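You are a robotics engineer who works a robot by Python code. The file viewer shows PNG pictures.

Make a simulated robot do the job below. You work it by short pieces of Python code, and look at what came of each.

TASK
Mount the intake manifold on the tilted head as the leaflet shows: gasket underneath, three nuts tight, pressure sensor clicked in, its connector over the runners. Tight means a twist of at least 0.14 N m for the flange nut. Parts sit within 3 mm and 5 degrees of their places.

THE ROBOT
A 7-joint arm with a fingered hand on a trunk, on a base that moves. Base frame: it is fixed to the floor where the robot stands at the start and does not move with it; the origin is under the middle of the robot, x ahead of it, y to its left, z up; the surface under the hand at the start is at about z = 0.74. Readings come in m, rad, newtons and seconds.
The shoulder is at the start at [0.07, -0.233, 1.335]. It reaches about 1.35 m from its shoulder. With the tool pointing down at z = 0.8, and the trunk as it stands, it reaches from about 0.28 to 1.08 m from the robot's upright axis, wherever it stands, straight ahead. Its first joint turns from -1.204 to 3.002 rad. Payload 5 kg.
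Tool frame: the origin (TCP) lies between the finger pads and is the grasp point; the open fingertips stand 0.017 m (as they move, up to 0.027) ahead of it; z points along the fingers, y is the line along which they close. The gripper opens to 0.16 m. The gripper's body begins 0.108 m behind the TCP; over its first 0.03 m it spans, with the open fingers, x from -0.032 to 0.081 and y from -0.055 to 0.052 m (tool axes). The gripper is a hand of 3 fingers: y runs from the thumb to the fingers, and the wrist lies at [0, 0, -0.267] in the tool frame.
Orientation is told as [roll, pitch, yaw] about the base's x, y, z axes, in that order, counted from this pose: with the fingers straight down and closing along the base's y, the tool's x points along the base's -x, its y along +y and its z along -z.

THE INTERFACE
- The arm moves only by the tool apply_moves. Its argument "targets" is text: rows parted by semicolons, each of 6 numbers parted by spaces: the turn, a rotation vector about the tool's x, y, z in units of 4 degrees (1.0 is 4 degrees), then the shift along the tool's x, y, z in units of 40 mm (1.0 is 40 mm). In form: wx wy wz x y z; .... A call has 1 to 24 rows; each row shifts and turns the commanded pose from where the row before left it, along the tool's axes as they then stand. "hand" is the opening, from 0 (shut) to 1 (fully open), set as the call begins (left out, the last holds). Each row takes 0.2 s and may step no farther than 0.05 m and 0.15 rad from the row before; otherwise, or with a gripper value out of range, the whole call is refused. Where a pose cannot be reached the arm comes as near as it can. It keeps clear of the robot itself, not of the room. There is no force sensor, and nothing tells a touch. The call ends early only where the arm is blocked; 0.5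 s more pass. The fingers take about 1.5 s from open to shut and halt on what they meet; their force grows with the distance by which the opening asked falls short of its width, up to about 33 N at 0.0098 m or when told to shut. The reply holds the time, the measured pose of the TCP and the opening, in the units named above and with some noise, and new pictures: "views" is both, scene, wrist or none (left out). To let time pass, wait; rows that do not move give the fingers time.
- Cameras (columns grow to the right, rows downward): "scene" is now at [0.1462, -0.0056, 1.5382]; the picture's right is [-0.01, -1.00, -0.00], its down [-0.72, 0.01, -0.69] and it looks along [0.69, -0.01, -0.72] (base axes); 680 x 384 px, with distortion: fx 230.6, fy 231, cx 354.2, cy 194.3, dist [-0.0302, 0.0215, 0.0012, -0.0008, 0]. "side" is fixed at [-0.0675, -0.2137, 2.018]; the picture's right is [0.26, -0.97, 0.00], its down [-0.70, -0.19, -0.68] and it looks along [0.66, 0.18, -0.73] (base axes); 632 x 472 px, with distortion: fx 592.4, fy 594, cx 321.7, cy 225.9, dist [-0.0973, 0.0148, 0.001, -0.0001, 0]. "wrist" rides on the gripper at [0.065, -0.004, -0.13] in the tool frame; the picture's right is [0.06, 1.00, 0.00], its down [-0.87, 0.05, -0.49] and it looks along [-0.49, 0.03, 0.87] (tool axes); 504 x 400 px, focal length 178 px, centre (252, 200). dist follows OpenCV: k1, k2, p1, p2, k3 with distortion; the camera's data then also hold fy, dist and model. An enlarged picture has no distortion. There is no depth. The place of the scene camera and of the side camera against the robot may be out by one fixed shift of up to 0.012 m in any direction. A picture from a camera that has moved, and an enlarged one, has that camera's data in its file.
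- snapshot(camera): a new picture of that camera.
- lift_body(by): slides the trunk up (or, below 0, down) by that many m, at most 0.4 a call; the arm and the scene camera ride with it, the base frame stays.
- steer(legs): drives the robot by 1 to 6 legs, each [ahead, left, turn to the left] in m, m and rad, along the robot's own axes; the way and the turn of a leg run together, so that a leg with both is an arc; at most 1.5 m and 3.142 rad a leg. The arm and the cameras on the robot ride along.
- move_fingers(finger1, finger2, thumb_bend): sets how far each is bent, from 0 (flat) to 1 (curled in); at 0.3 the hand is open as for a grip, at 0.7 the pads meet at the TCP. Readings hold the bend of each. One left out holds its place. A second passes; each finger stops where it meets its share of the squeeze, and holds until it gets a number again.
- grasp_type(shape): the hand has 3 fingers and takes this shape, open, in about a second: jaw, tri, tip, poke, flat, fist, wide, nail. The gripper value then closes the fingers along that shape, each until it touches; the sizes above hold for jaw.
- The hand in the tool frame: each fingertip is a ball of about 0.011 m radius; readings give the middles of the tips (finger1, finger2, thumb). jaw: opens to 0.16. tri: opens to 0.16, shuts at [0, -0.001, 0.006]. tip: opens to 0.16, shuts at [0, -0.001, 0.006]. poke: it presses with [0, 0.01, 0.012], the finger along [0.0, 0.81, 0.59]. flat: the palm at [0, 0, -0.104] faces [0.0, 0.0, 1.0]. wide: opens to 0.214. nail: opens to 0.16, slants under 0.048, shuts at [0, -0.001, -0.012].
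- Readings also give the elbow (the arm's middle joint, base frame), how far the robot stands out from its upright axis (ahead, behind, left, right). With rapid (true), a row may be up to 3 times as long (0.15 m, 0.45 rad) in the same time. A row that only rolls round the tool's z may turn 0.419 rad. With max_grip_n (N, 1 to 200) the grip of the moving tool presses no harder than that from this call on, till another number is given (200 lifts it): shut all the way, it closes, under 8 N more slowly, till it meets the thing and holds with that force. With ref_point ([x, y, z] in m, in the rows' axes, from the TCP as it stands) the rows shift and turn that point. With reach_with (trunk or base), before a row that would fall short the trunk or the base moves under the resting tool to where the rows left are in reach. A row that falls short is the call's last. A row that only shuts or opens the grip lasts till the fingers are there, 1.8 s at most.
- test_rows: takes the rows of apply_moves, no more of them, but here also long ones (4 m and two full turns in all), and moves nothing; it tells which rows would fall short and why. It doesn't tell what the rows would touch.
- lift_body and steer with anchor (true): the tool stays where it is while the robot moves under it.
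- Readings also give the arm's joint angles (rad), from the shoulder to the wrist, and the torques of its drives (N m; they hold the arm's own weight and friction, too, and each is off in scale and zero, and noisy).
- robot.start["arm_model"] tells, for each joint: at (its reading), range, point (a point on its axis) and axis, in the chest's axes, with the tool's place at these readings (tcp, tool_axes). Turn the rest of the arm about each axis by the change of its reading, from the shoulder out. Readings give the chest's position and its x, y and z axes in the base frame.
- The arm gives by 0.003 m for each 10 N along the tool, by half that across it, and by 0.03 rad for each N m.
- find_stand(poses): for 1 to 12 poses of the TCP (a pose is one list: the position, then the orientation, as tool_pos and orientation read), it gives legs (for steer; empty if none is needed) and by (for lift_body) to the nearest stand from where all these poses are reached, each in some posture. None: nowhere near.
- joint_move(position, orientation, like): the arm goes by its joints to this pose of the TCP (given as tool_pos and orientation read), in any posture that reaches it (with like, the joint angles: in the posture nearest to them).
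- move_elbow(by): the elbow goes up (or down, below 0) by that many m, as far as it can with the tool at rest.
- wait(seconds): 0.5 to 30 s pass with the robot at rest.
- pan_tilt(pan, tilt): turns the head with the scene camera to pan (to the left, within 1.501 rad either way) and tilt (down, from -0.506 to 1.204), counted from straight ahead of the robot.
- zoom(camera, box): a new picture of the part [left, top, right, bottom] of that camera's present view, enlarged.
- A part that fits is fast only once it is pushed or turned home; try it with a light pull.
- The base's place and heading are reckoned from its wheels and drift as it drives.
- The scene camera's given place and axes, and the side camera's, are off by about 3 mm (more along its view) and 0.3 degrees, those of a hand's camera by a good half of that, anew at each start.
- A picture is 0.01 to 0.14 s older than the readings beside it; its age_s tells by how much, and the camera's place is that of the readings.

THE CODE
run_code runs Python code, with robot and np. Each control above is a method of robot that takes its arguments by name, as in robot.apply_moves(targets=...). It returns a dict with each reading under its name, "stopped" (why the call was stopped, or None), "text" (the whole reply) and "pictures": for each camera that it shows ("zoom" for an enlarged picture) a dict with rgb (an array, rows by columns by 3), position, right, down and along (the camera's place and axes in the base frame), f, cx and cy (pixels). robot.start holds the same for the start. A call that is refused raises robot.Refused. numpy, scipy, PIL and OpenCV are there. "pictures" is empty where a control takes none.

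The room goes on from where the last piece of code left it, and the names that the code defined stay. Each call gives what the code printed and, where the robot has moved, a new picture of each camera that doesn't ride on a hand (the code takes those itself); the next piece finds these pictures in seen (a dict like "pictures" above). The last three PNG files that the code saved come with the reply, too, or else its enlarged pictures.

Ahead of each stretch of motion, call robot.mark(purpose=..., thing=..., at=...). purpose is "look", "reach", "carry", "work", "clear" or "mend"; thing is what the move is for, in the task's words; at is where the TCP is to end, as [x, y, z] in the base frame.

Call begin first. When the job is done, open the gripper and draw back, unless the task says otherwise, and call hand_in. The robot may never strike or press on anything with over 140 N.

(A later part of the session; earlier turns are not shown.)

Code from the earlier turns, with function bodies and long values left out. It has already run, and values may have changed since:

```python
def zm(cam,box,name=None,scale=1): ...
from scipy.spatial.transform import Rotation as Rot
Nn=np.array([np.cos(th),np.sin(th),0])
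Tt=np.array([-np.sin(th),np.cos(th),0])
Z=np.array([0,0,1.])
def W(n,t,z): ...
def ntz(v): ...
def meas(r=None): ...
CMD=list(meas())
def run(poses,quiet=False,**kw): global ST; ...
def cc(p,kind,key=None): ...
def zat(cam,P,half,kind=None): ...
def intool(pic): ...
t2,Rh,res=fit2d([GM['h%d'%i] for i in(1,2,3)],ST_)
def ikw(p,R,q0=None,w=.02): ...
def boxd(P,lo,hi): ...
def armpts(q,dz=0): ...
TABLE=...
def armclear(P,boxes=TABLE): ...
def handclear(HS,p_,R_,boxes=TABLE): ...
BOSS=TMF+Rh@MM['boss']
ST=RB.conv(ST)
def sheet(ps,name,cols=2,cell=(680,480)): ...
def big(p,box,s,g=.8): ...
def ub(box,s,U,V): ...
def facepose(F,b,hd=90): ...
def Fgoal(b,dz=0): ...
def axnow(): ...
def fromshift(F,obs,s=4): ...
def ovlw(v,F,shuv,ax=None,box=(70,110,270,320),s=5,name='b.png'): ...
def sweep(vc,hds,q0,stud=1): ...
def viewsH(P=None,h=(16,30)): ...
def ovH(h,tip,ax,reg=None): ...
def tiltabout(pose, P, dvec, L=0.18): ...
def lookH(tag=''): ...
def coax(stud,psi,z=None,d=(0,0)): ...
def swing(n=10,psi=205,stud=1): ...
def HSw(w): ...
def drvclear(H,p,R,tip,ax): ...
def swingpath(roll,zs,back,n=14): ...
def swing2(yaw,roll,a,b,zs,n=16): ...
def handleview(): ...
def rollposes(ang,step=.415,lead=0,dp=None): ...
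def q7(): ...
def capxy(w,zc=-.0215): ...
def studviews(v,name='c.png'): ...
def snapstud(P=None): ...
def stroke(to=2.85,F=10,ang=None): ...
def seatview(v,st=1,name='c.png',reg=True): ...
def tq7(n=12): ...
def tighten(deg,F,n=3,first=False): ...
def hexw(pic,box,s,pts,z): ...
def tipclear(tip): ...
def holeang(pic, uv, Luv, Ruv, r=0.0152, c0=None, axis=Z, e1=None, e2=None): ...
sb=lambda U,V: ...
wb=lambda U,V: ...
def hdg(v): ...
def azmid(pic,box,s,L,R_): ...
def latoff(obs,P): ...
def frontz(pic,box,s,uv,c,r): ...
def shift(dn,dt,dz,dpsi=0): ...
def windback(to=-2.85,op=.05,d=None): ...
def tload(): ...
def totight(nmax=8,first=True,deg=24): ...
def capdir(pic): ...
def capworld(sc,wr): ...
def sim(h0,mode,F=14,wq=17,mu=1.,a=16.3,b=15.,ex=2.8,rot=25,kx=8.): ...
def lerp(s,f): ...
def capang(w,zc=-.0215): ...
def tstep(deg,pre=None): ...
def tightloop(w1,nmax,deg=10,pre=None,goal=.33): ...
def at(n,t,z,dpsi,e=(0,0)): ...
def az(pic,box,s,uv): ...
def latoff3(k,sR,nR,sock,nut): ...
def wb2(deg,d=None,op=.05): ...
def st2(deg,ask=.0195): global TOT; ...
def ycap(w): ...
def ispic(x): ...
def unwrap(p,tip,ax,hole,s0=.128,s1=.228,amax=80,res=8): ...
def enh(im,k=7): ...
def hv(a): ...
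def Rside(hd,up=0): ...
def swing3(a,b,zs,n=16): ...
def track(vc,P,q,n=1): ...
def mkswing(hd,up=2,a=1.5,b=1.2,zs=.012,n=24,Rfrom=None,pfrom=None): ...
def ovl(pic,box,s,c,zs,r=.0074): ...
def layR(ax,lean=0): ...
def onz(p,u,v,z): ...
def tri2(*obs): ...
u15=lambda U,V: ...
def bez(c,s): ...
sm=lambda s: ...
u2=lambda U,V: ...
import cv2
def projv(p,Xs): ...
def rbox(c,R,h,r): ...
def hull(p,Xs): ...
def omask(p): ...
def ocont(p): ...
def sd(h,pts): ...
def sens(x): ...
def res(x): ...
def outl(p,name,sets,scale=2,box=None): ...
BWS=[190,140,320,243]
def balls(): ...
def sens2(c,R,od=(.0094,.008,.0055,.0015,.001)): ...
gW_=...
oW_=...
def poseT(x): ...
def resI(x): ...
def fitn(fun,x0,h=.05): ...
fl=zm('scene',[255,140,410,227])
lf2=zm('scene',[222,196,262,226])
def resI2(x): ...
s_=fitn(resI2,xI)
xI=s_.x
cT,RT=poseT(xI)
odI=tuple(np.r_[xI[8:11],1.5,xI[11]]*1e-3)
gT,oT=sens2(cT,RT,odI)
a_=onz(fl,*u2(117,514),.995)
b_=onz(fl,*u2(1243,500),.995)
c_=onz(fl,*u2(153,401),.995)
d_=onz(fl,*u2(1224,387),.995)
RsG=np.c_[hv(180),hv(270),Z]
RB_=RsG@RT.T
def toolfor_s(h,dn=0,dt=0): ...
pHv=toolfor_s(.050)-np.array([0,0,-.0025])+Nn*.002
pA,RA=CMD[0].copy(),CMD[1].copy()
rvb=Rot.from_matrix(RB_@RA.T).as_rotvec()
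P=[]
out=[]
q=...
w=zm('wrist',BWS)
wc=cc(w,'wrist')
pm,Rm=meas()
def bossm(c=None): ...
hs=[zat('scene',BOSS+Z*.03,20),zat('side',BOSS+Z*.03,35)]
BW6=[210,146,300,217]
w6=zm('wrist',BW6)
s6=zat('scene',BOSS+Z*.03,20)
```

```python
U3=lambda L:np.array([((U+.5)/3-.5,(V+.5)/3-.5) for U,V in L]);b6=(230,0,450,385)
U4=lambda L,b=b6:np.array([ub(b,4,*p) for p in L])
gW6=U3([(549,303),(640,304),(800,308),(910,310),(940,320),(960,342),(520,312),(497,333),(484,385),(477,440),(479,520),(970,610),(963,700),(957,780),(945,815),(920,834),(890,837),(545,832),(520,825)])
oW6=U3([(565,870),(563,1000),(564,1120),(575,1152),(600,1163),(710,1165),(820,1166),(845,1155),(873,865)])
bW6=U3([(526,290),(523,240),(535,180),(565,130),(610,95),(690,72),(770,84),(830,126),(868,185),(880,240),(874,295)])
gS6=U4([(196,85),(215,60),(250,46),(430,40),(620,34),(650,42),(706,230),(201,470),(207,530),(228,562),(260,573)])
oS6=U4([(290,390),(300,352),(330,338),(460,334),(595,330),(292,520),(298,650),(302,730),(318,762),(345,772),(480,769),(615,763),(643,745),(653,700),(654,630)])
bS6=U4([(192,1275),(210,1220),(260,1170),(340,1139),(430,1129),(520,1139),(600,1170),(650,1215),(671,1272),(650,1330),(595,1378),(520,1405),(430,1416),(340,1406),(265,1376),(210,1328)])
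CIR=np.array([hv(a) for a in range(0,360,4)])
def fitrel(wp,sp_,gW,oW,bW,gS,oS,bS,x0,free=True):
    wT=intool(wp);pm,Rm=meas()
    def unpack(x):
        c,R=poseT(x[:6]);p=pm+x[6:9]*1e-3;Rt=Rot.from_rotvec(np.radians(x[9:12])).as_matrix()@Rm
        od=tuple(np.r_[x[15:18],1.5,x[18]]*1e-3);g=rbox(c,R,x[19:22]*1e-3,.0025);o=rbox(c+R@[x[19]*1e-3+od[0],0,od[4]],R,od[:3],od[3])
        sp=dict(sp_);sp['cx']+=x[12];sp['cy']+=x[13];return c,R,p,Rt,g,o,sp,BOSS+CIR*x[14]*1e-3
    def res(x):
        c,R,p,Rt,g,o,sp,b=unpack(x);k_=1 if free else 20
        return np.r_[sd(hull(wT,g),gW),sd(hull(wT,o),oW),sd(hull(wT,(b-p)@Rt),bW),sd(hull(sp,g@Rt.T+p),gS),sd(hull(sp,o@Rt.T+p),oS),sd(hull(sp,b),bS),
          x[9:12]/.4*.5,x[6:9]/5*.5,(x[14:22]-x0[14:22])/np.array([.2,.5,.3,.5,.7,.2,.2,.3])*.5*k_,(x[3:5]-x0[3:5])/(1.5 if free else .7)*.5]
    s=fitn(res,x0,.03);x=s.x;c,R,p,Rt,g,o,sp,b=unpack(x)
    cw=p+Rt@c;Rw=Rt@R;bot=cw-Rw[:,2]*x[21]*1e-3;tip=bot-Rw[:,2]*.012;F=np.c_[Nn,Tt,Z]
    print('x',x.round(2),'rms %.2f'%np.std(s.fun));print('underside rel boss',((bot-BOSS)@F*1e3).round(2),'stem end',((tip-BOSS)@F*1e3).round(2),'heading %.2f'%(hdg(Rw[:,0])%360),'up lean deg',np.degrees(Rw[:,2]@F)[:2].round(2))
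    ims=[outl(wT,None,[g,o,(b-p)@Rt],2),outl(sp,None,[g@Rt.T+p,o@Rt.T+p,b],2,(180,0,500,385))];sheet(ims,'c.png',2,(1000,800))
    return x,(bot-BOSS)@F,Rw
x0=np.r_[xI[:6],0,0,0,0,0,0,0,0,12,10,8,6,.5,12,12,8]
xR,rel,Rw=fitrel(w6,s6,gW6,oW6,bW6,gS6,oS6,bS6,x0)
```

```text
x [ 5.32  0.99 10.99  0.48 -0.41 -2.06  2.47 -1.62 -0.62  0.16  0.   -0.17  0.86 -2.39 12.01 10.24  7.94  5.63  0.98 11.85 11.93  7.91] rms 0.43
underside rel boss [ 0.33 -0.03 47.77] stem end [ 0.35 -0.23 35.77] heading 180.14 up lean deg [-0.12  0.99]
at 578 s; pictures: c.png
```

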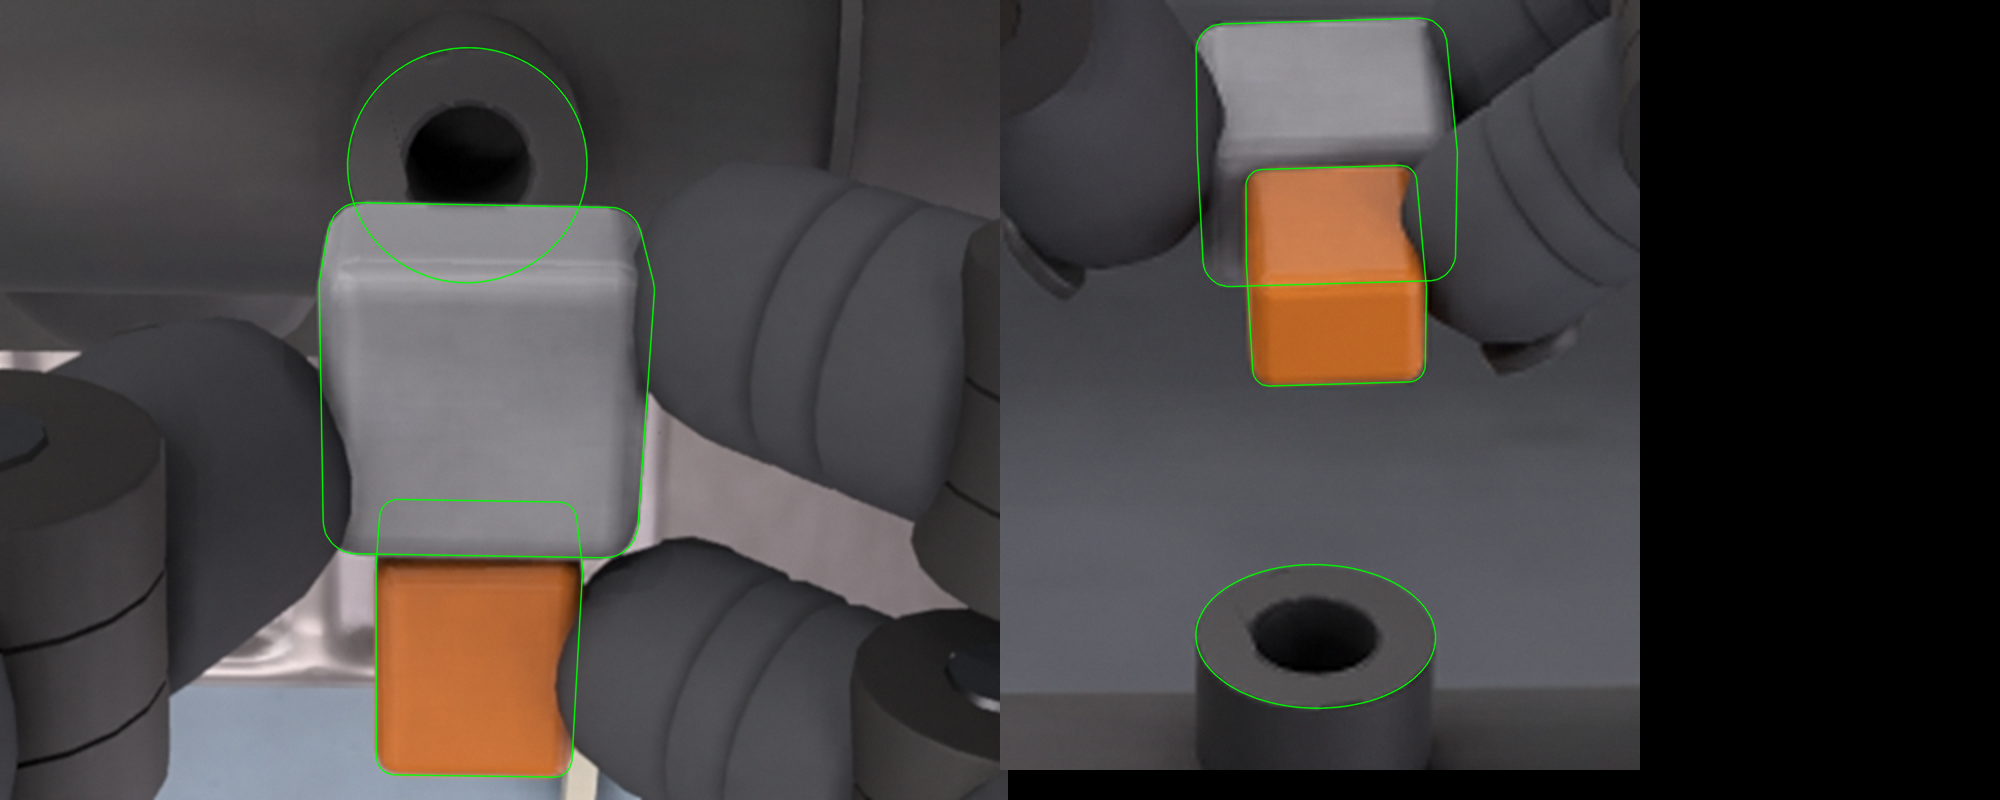

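```python
cT,RT=poseT(xR[:6])
def sensmove(dn,dt,dz,rn=0,rt=0,rz=0):
    piv=CMD[0]+CMD[1]@(cT+[0,0,.014]);Q_=Rot.from_rotvec(np.radians(Nn*rn+Tt*rt+Z*rz)).as_matrix()
    return piv+Nn*dn*1e-3+Tt*dt*1e-3+Z*dz*1e-3+Q_@(CMD[0]-piv),Q_@CMD[1]
r=run([sensmove(-.3*s,.15*s,-30*s,.8*min(1,2*s)) for s in (.18,.4,.62,.8,.92,1,1)])
w7=zm('wrist',BW6);s7=zat('scene',BOSS+Z*.03,20)
big(w7,(0,0,504,400),3,.6).save('a.png');big(s7,b6,4).save('b.png')
```

```text
t 579.9 stopped None ntz [0.9429 0.4259 1.1571] err mm [-4.2  1.7 -2.3] rot mrad [-9.8 -1.3  2.3] w 0.0175
  q [2.199, 0.326, -2.093, 1.829, -1.15, 0.48, -1.662] tq [46.82, 1.33, 20.18, -2.91, 0.24, -0.62, 0.48] 
  tips [[0.0145, 0.0208, 0.0059], [-0.0147, 0.0183, 0.0048], [0.0003, -0.0202, 0.0054]] bend [0.65, 0.66, 0.66]
at 580 s; pictures: scene, side, a.png, b.png
```

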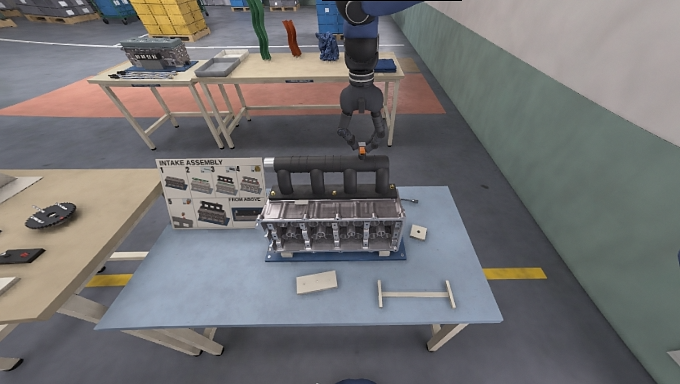

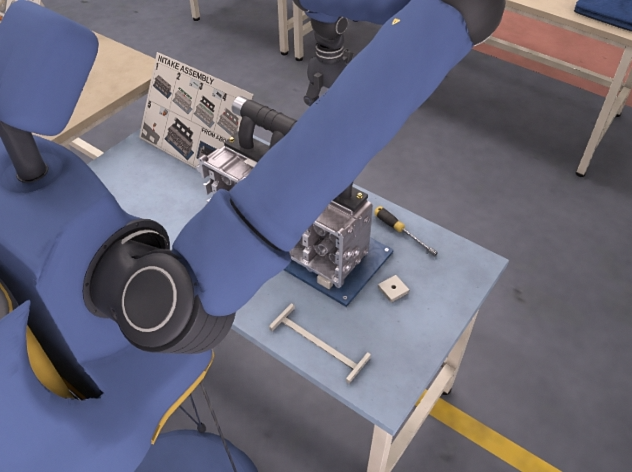

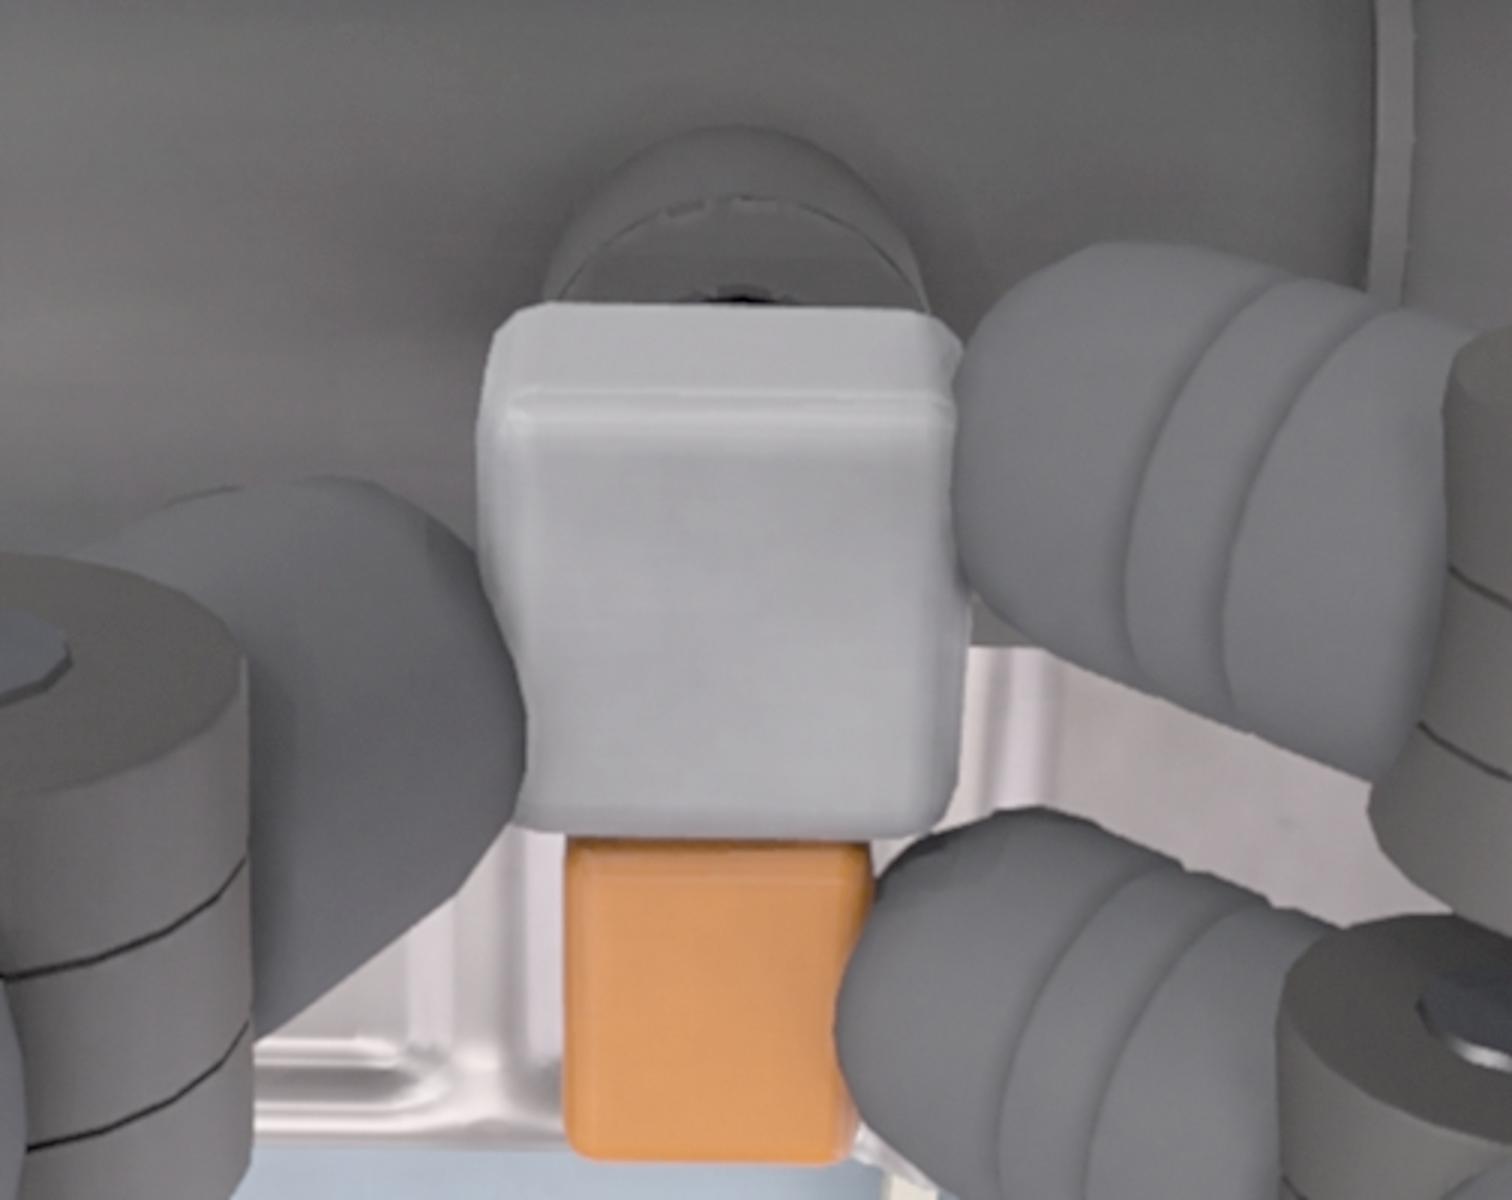

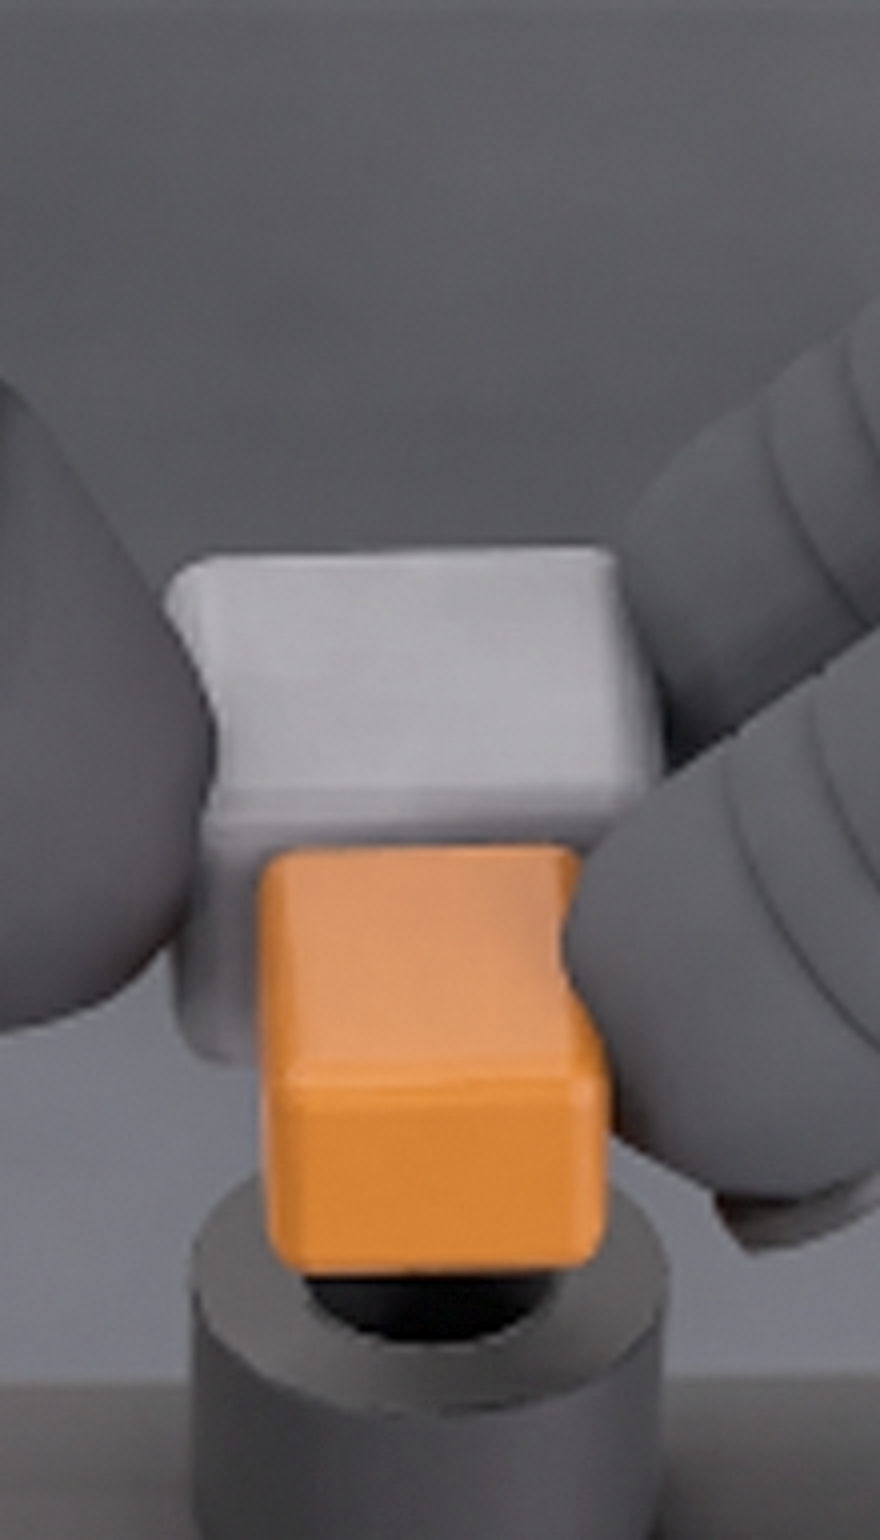

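```python
bW7=U3([(560,294),(590,257),(630,226),(680,203),(738,196),(800,204),(850,230),(895,268),(921,305)])
gS7=U4([(167,598),(183,570),(215,558),(400,552),(585,547),(612,553),(663,740),(172,970),(178,1025),(198,1054),(228,1062)])
oS7=U4([(258,900),(268,866),(298,851),(430,847),(555,845),(258,1030),(263,1150),(268,1230),(283,1262),(310,1274),(440,1272),(570,1267),(598,1250),(607,1200),(609,1130)])
bS7=U4([(192,1275),(210,1220),(250,1178),(620,1185),(650,1215),(670,1272),(650,1330),(595,1378),(520,1405),(430,1414),(340,1404),(265,1374),(210,1326)])
xR7,rel,Rw=fitrel(w7,s7,gW6,oW6,bW7,gS7,oS7,bS7,xR,False)
```

```text
x [ 5.34  0.99 10.95  0.47 -0.44 -2.06  2.51 -1.67 -0.74  0.09  0.1  -0.35  1.   -2.12 12.01 10.24  7.94  5.62  0.96 11.85 11.93  7.9 ] rms 0.46
underside rel boss [ 0.54  1.22 19.27] stem end [0.54 1.13 7.27] heading 179.96 up lean deg [0.01 0.41]
at 580 s; pictures: c.png
```

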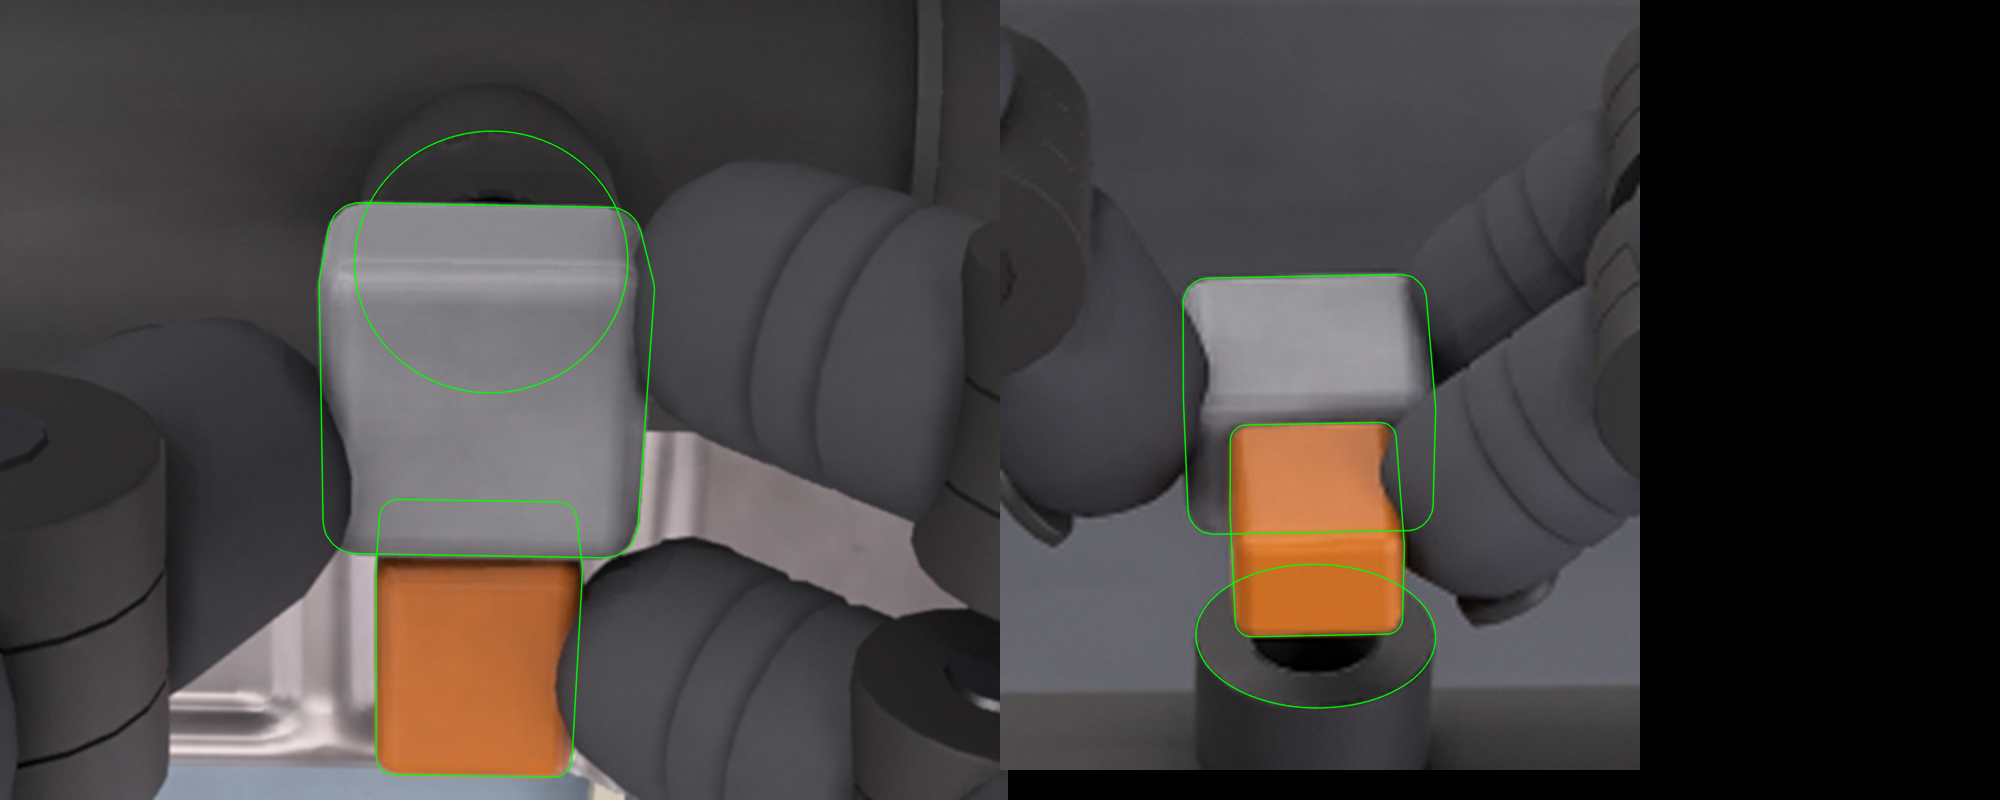

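```python
r=run([sensmove(-.25*s,-.6*s,-3.8*s) for s in (.5,1,1)])
w8=zm('wrist',BW6);s8=zat('scene',BOSS+Z*.03,20)
big(w8,(0,0,504,400),3,.6).save('a.png');big(s8,b6,4).save('b.png')
```

```text
t 580.8 stopped None ntz [0.9441 0.4234 1.1509] err mm [-2.73 -0.25 -4.7 ] rot mrad [-9.8 -1.3  2.3] w 0.0175
  q [2.199, 0.325, -2.101, 1.831, -1.141, 0.478, -1.66] tq [46.21, -0.97, 20.36, -3.82, 0.21, -0.63, 0.32] 
  tips [[0.0145, 0.0208, 0.0059], [-0.0147, 0.0183, 0.0048], [0.0003, -0.0202, 0.0054]] bend [0.65, 0.66, 0.66]
at 581 s; pictures: scene, side, a.png, b.png
```

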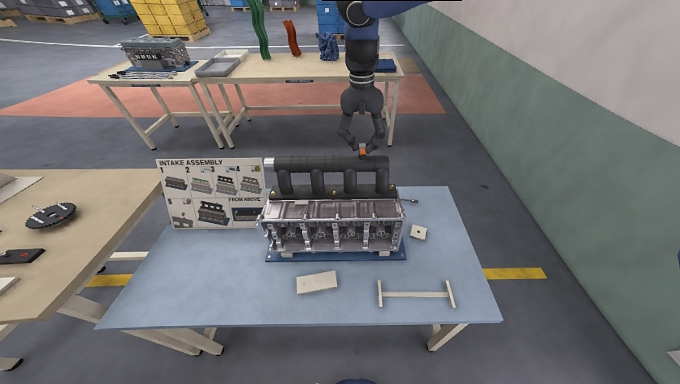

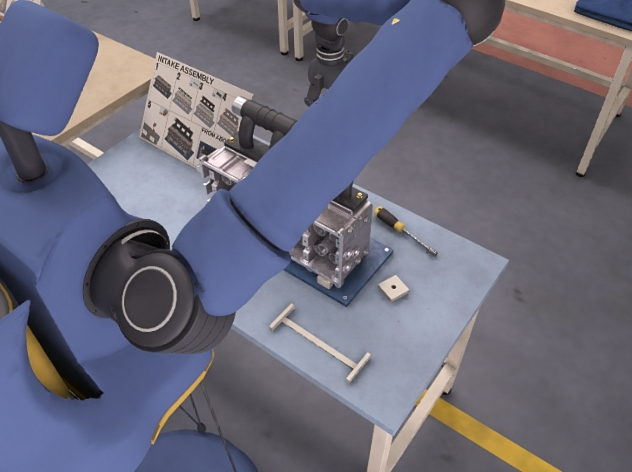

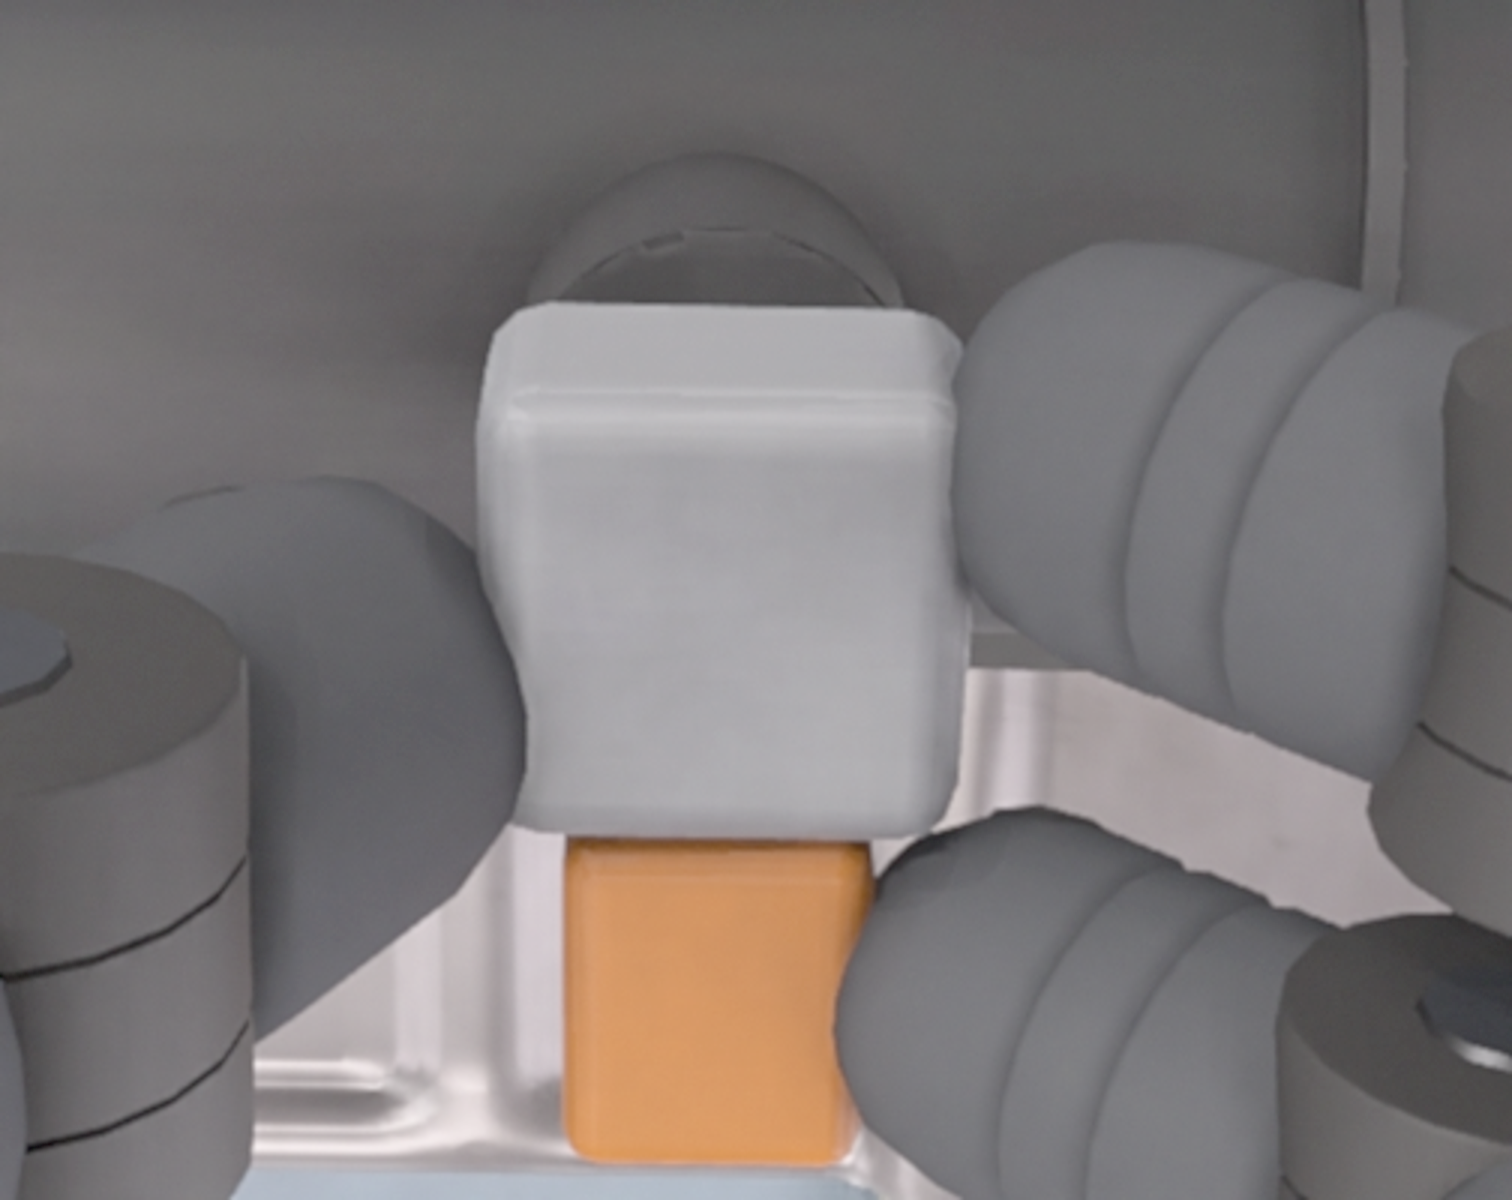

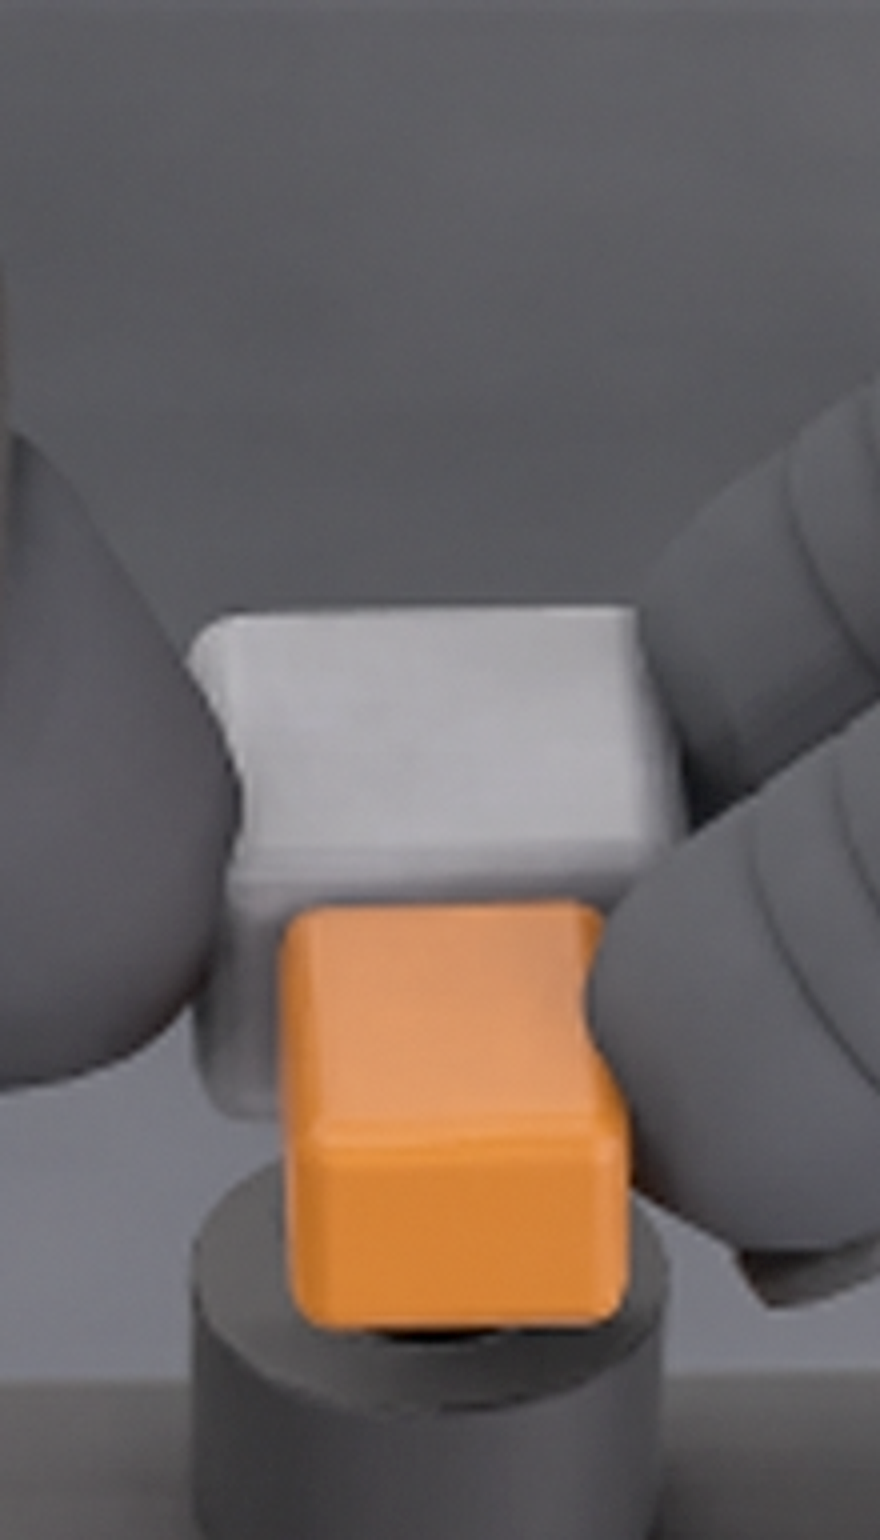

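```python
def tshift(a,b,box,m=70):
    ga,gb=[cv2.GaussianBlur(p['rgb'].astype(np.float32),(0,0),1) for p in(a,b)]
    t=ga[box[1]:box[3],box[0]:box[2]];x0_,y0_=max(0,box[0]-m),max(0,box[1]-m);S=gb[y0_:box[3]+m,x0_:box[2]+m]
    c=cv2.matchTemplate(S,t,cv2.TM_CCOEFF_NORMED);_,mx,_,(u,v)=cv2.minMaxLoc(c)
    sub=lambda l,c0,r_:.5*(l-r_)/(l-2*c0+r_)
    du=sub(*c[v,u-1:u+2]) if 0<u<c.shape[1]-1 else 0;dv=sub(*c[v-1:v+2,u]) if 0<v<c.shape[0]-1 else 0
    return np.array([x0_+u+du-box[0],y0_+v+dv-box[1]]),round(mx,3)
BXs=(270,130,400,280);BXb=(270,335,405,383)
d1,m1=tshift(s7,s8,BXs);d2,m2=tshift(s7,s8,BXb,6);print(d1,m1,d2,m2,tshift(w7,w8,(170,110,300,385),8))
bW8=U3([(562,297),(600,265),(650,239),(718,228),(780,234),(835,260),(880,297)])
xR8,rel,Rw=fitrel(w8,s8,gW6,oW6,bW8,gS7+d1,oS7+d1,bS7+d2,xR,False)
```

```text
[ 5.7214 14.5231] 0.997 [0.0551 0.0836] 0.929 (array([-0.3488,  0.1882], dtype=float32), 0.984)
x [ 5.33  1.   10.95  0.33 -0.37 -2.08  2.47 -0.2   1.68  0.37 -0.07 -0.29  1.2  -1.55 12.01 10.24  7.95  5.63  0.97 11.85 11.93  7.9 ] rms 0.44
underside rel boss [ 1.23  0.11 15.48] stem end [1.25 0.06 3.48] heading 180.05 up lean deg [-0.11  0.23]
at 581 s; pictures: c.png
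```

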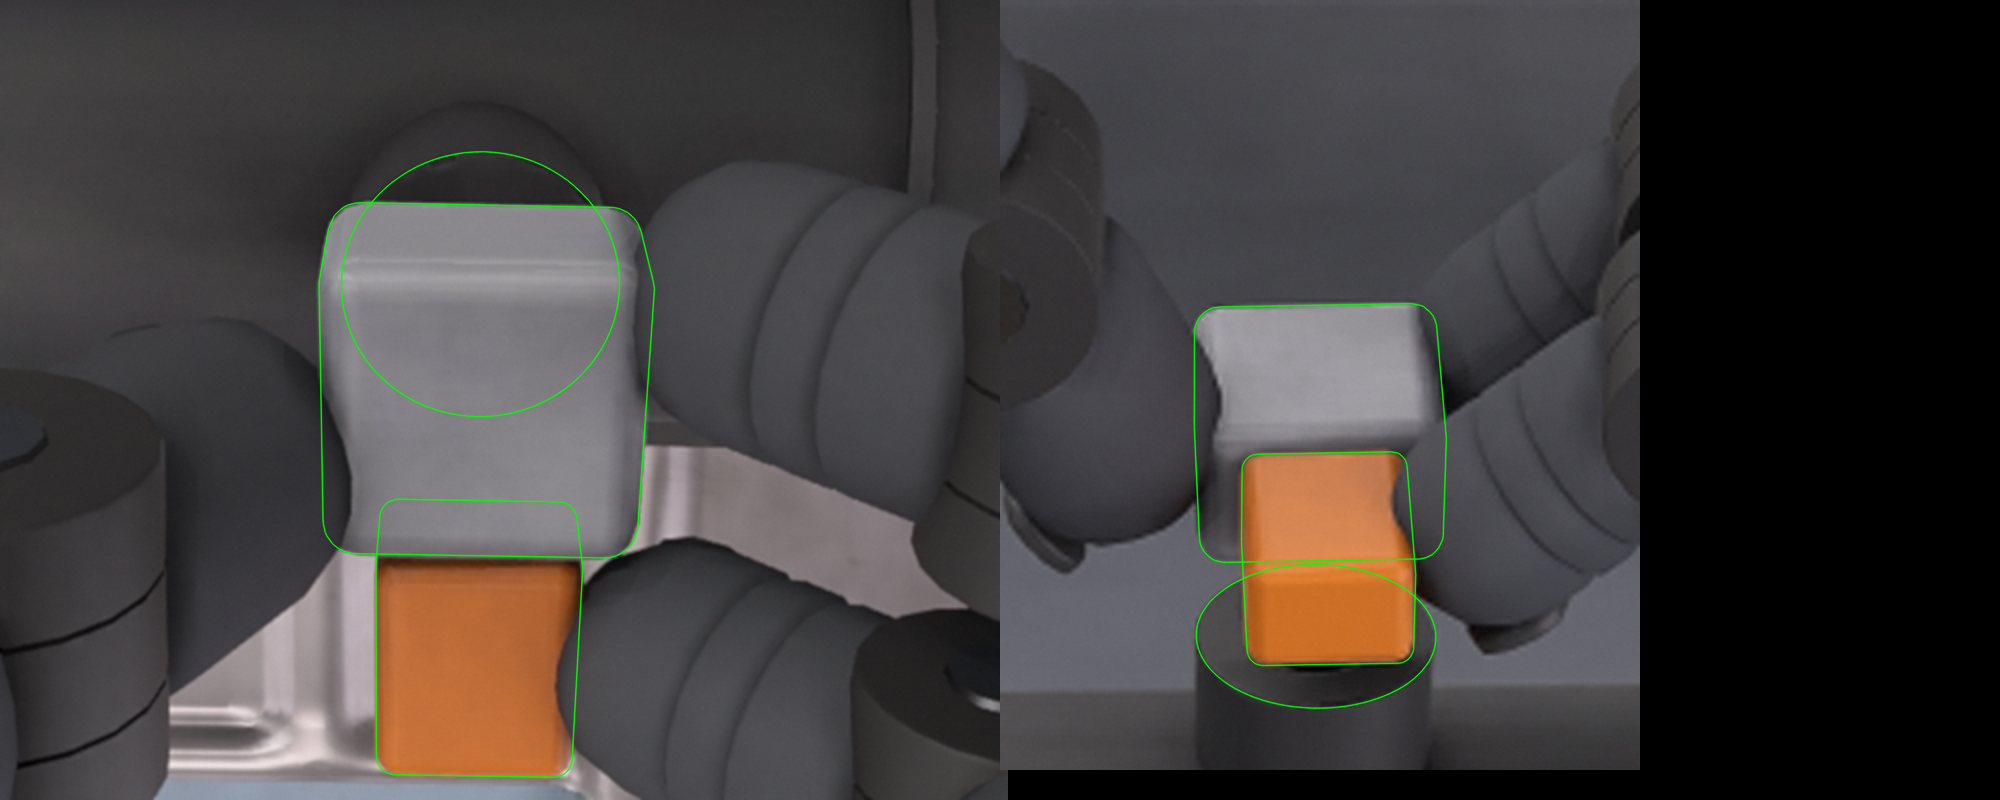

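```python
r=run([sensmove(-.8*s,0,-1.0*s) for s in (.5,1,1)])
w9=zm('wrist',BW6);s9=zat('scene',BOSS+Z*.03,20)
BXw=(185,40,295,97)
def quick(wn,sn,wref=None,bref=None):
    d1,m1=tshift(s7,sn,BXs);d2,m2=tshift(s7,sn,(270,352,405,383),6);d3,m3=tshift(w8,wn,(170,110,300,385),12);print(d1.round(2),m1,d2.round(2),m2,d3.round(2),m3);return d1,d2,d3
d1,d2,d3=quick(w9,s9)
big(w9,(130,20,380,200),5,.6).save('a.png')
```

```text
t 581.8 stopped None ntz [0.9423 0.4258 1.152 ] err mm [-3.72  2.12 -2.6 ] rot mrad [-9.8 -1.3  2.3] w 0.0175
  q [2.197, 0.325, -2.101, 1.833, -1.14, 0.476, -1.658] tq [45.48, 0.25, 18.74, -4.22, 0.22, -0.59, 0.34] 
  tips [[0.0145, 0.0208, 0.0059], [-0.0147, 0.0183, 0.0048], [0.0003, -0.0202, 0.0054]] bend [0.65, 0.66, 0.66]
[ 3.09 22.96] 0.997 [0.18 1.48] 0.99 [ 0.21 -0.07] 0.998
at 582 s; pictures: scene, side, a.png
```

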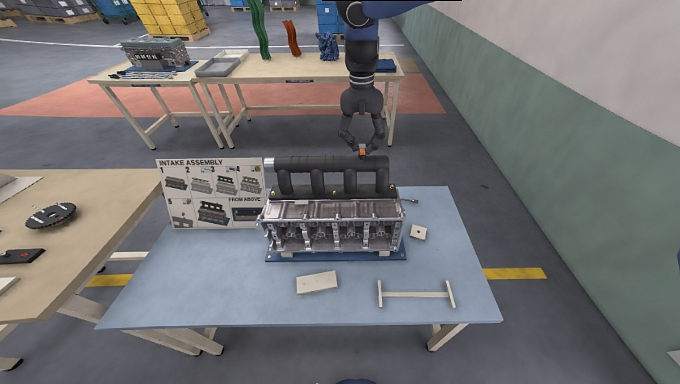

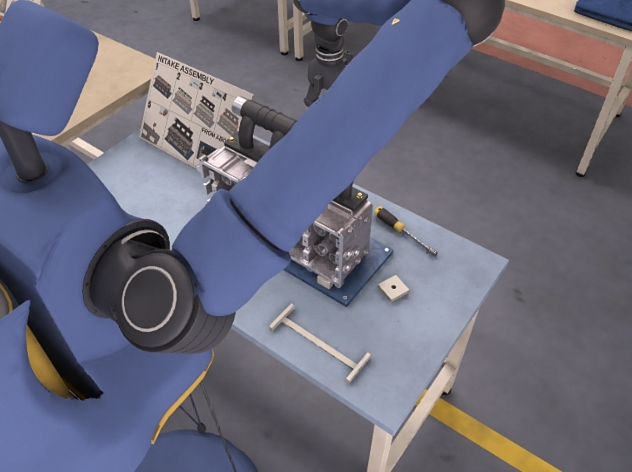

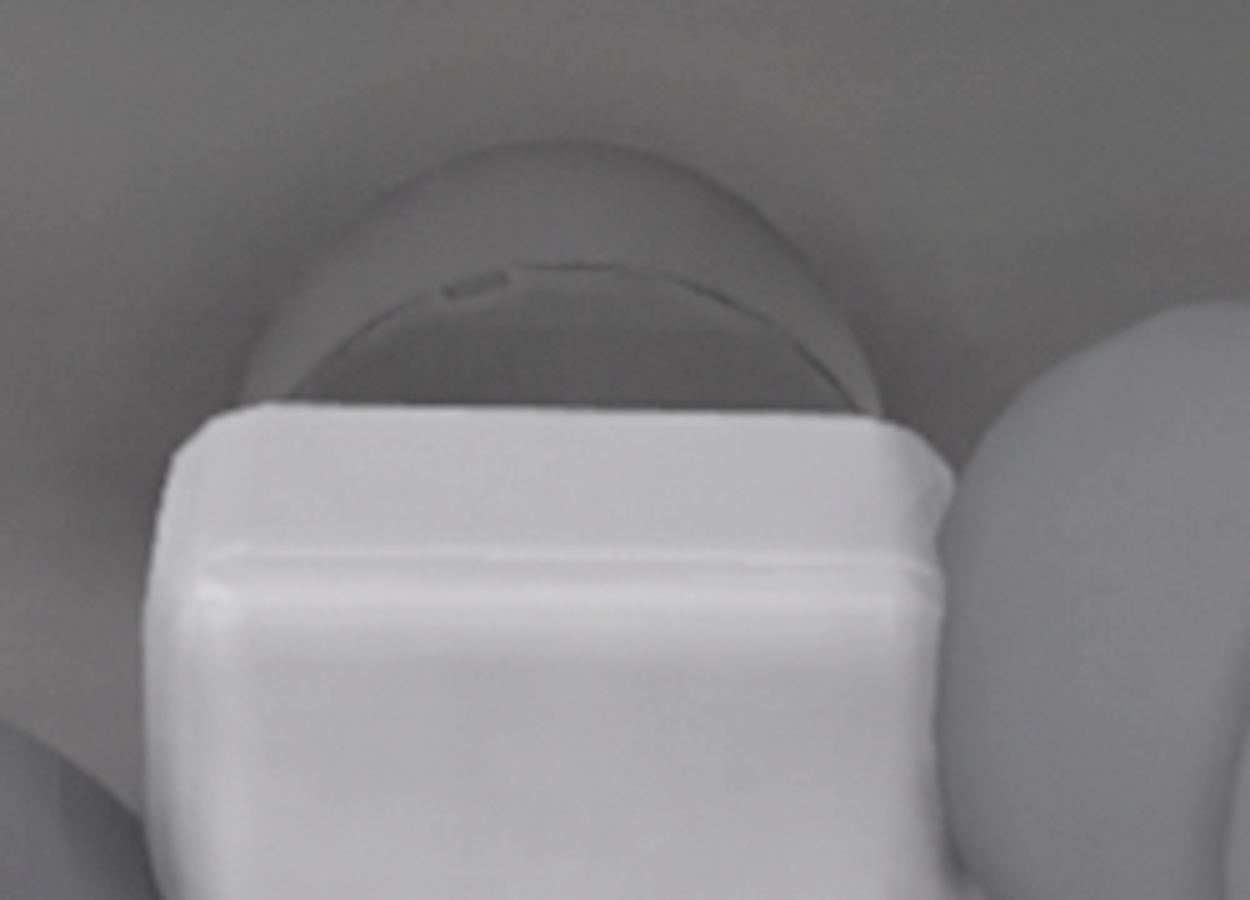

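```python
U5=lambda L:np.array([ub((130,20,380,200),5,*p) for p in L])
bW9=U5([(290,394),(360,334),(440,288),(570,263),(690,283),(790,338),(858,405)])
xR9,rel,Rw=fitrel(w9,s9,gW6+d3,oW6+d3,bW9,gS7+d1,oS7+d1,bS7+d2,xR,False)
```

```text
x [ 5.34  1.03 10.96  0.34 -0.38 -2.09  2.75 -2.22 -0.48  0.39 -0.03 -0.26  1.58 -1.09 12.01 10.24  7.95  5.63  0.97 11.85 11.93  7.9 ] rms 0.44
underside rel boss [ 0.4   0.67 14.41] stem end [0.41 0.62 2.41] heading 180.08 up lean deg [-0.05  0.22]
at 582 s; pictures: c.png
```

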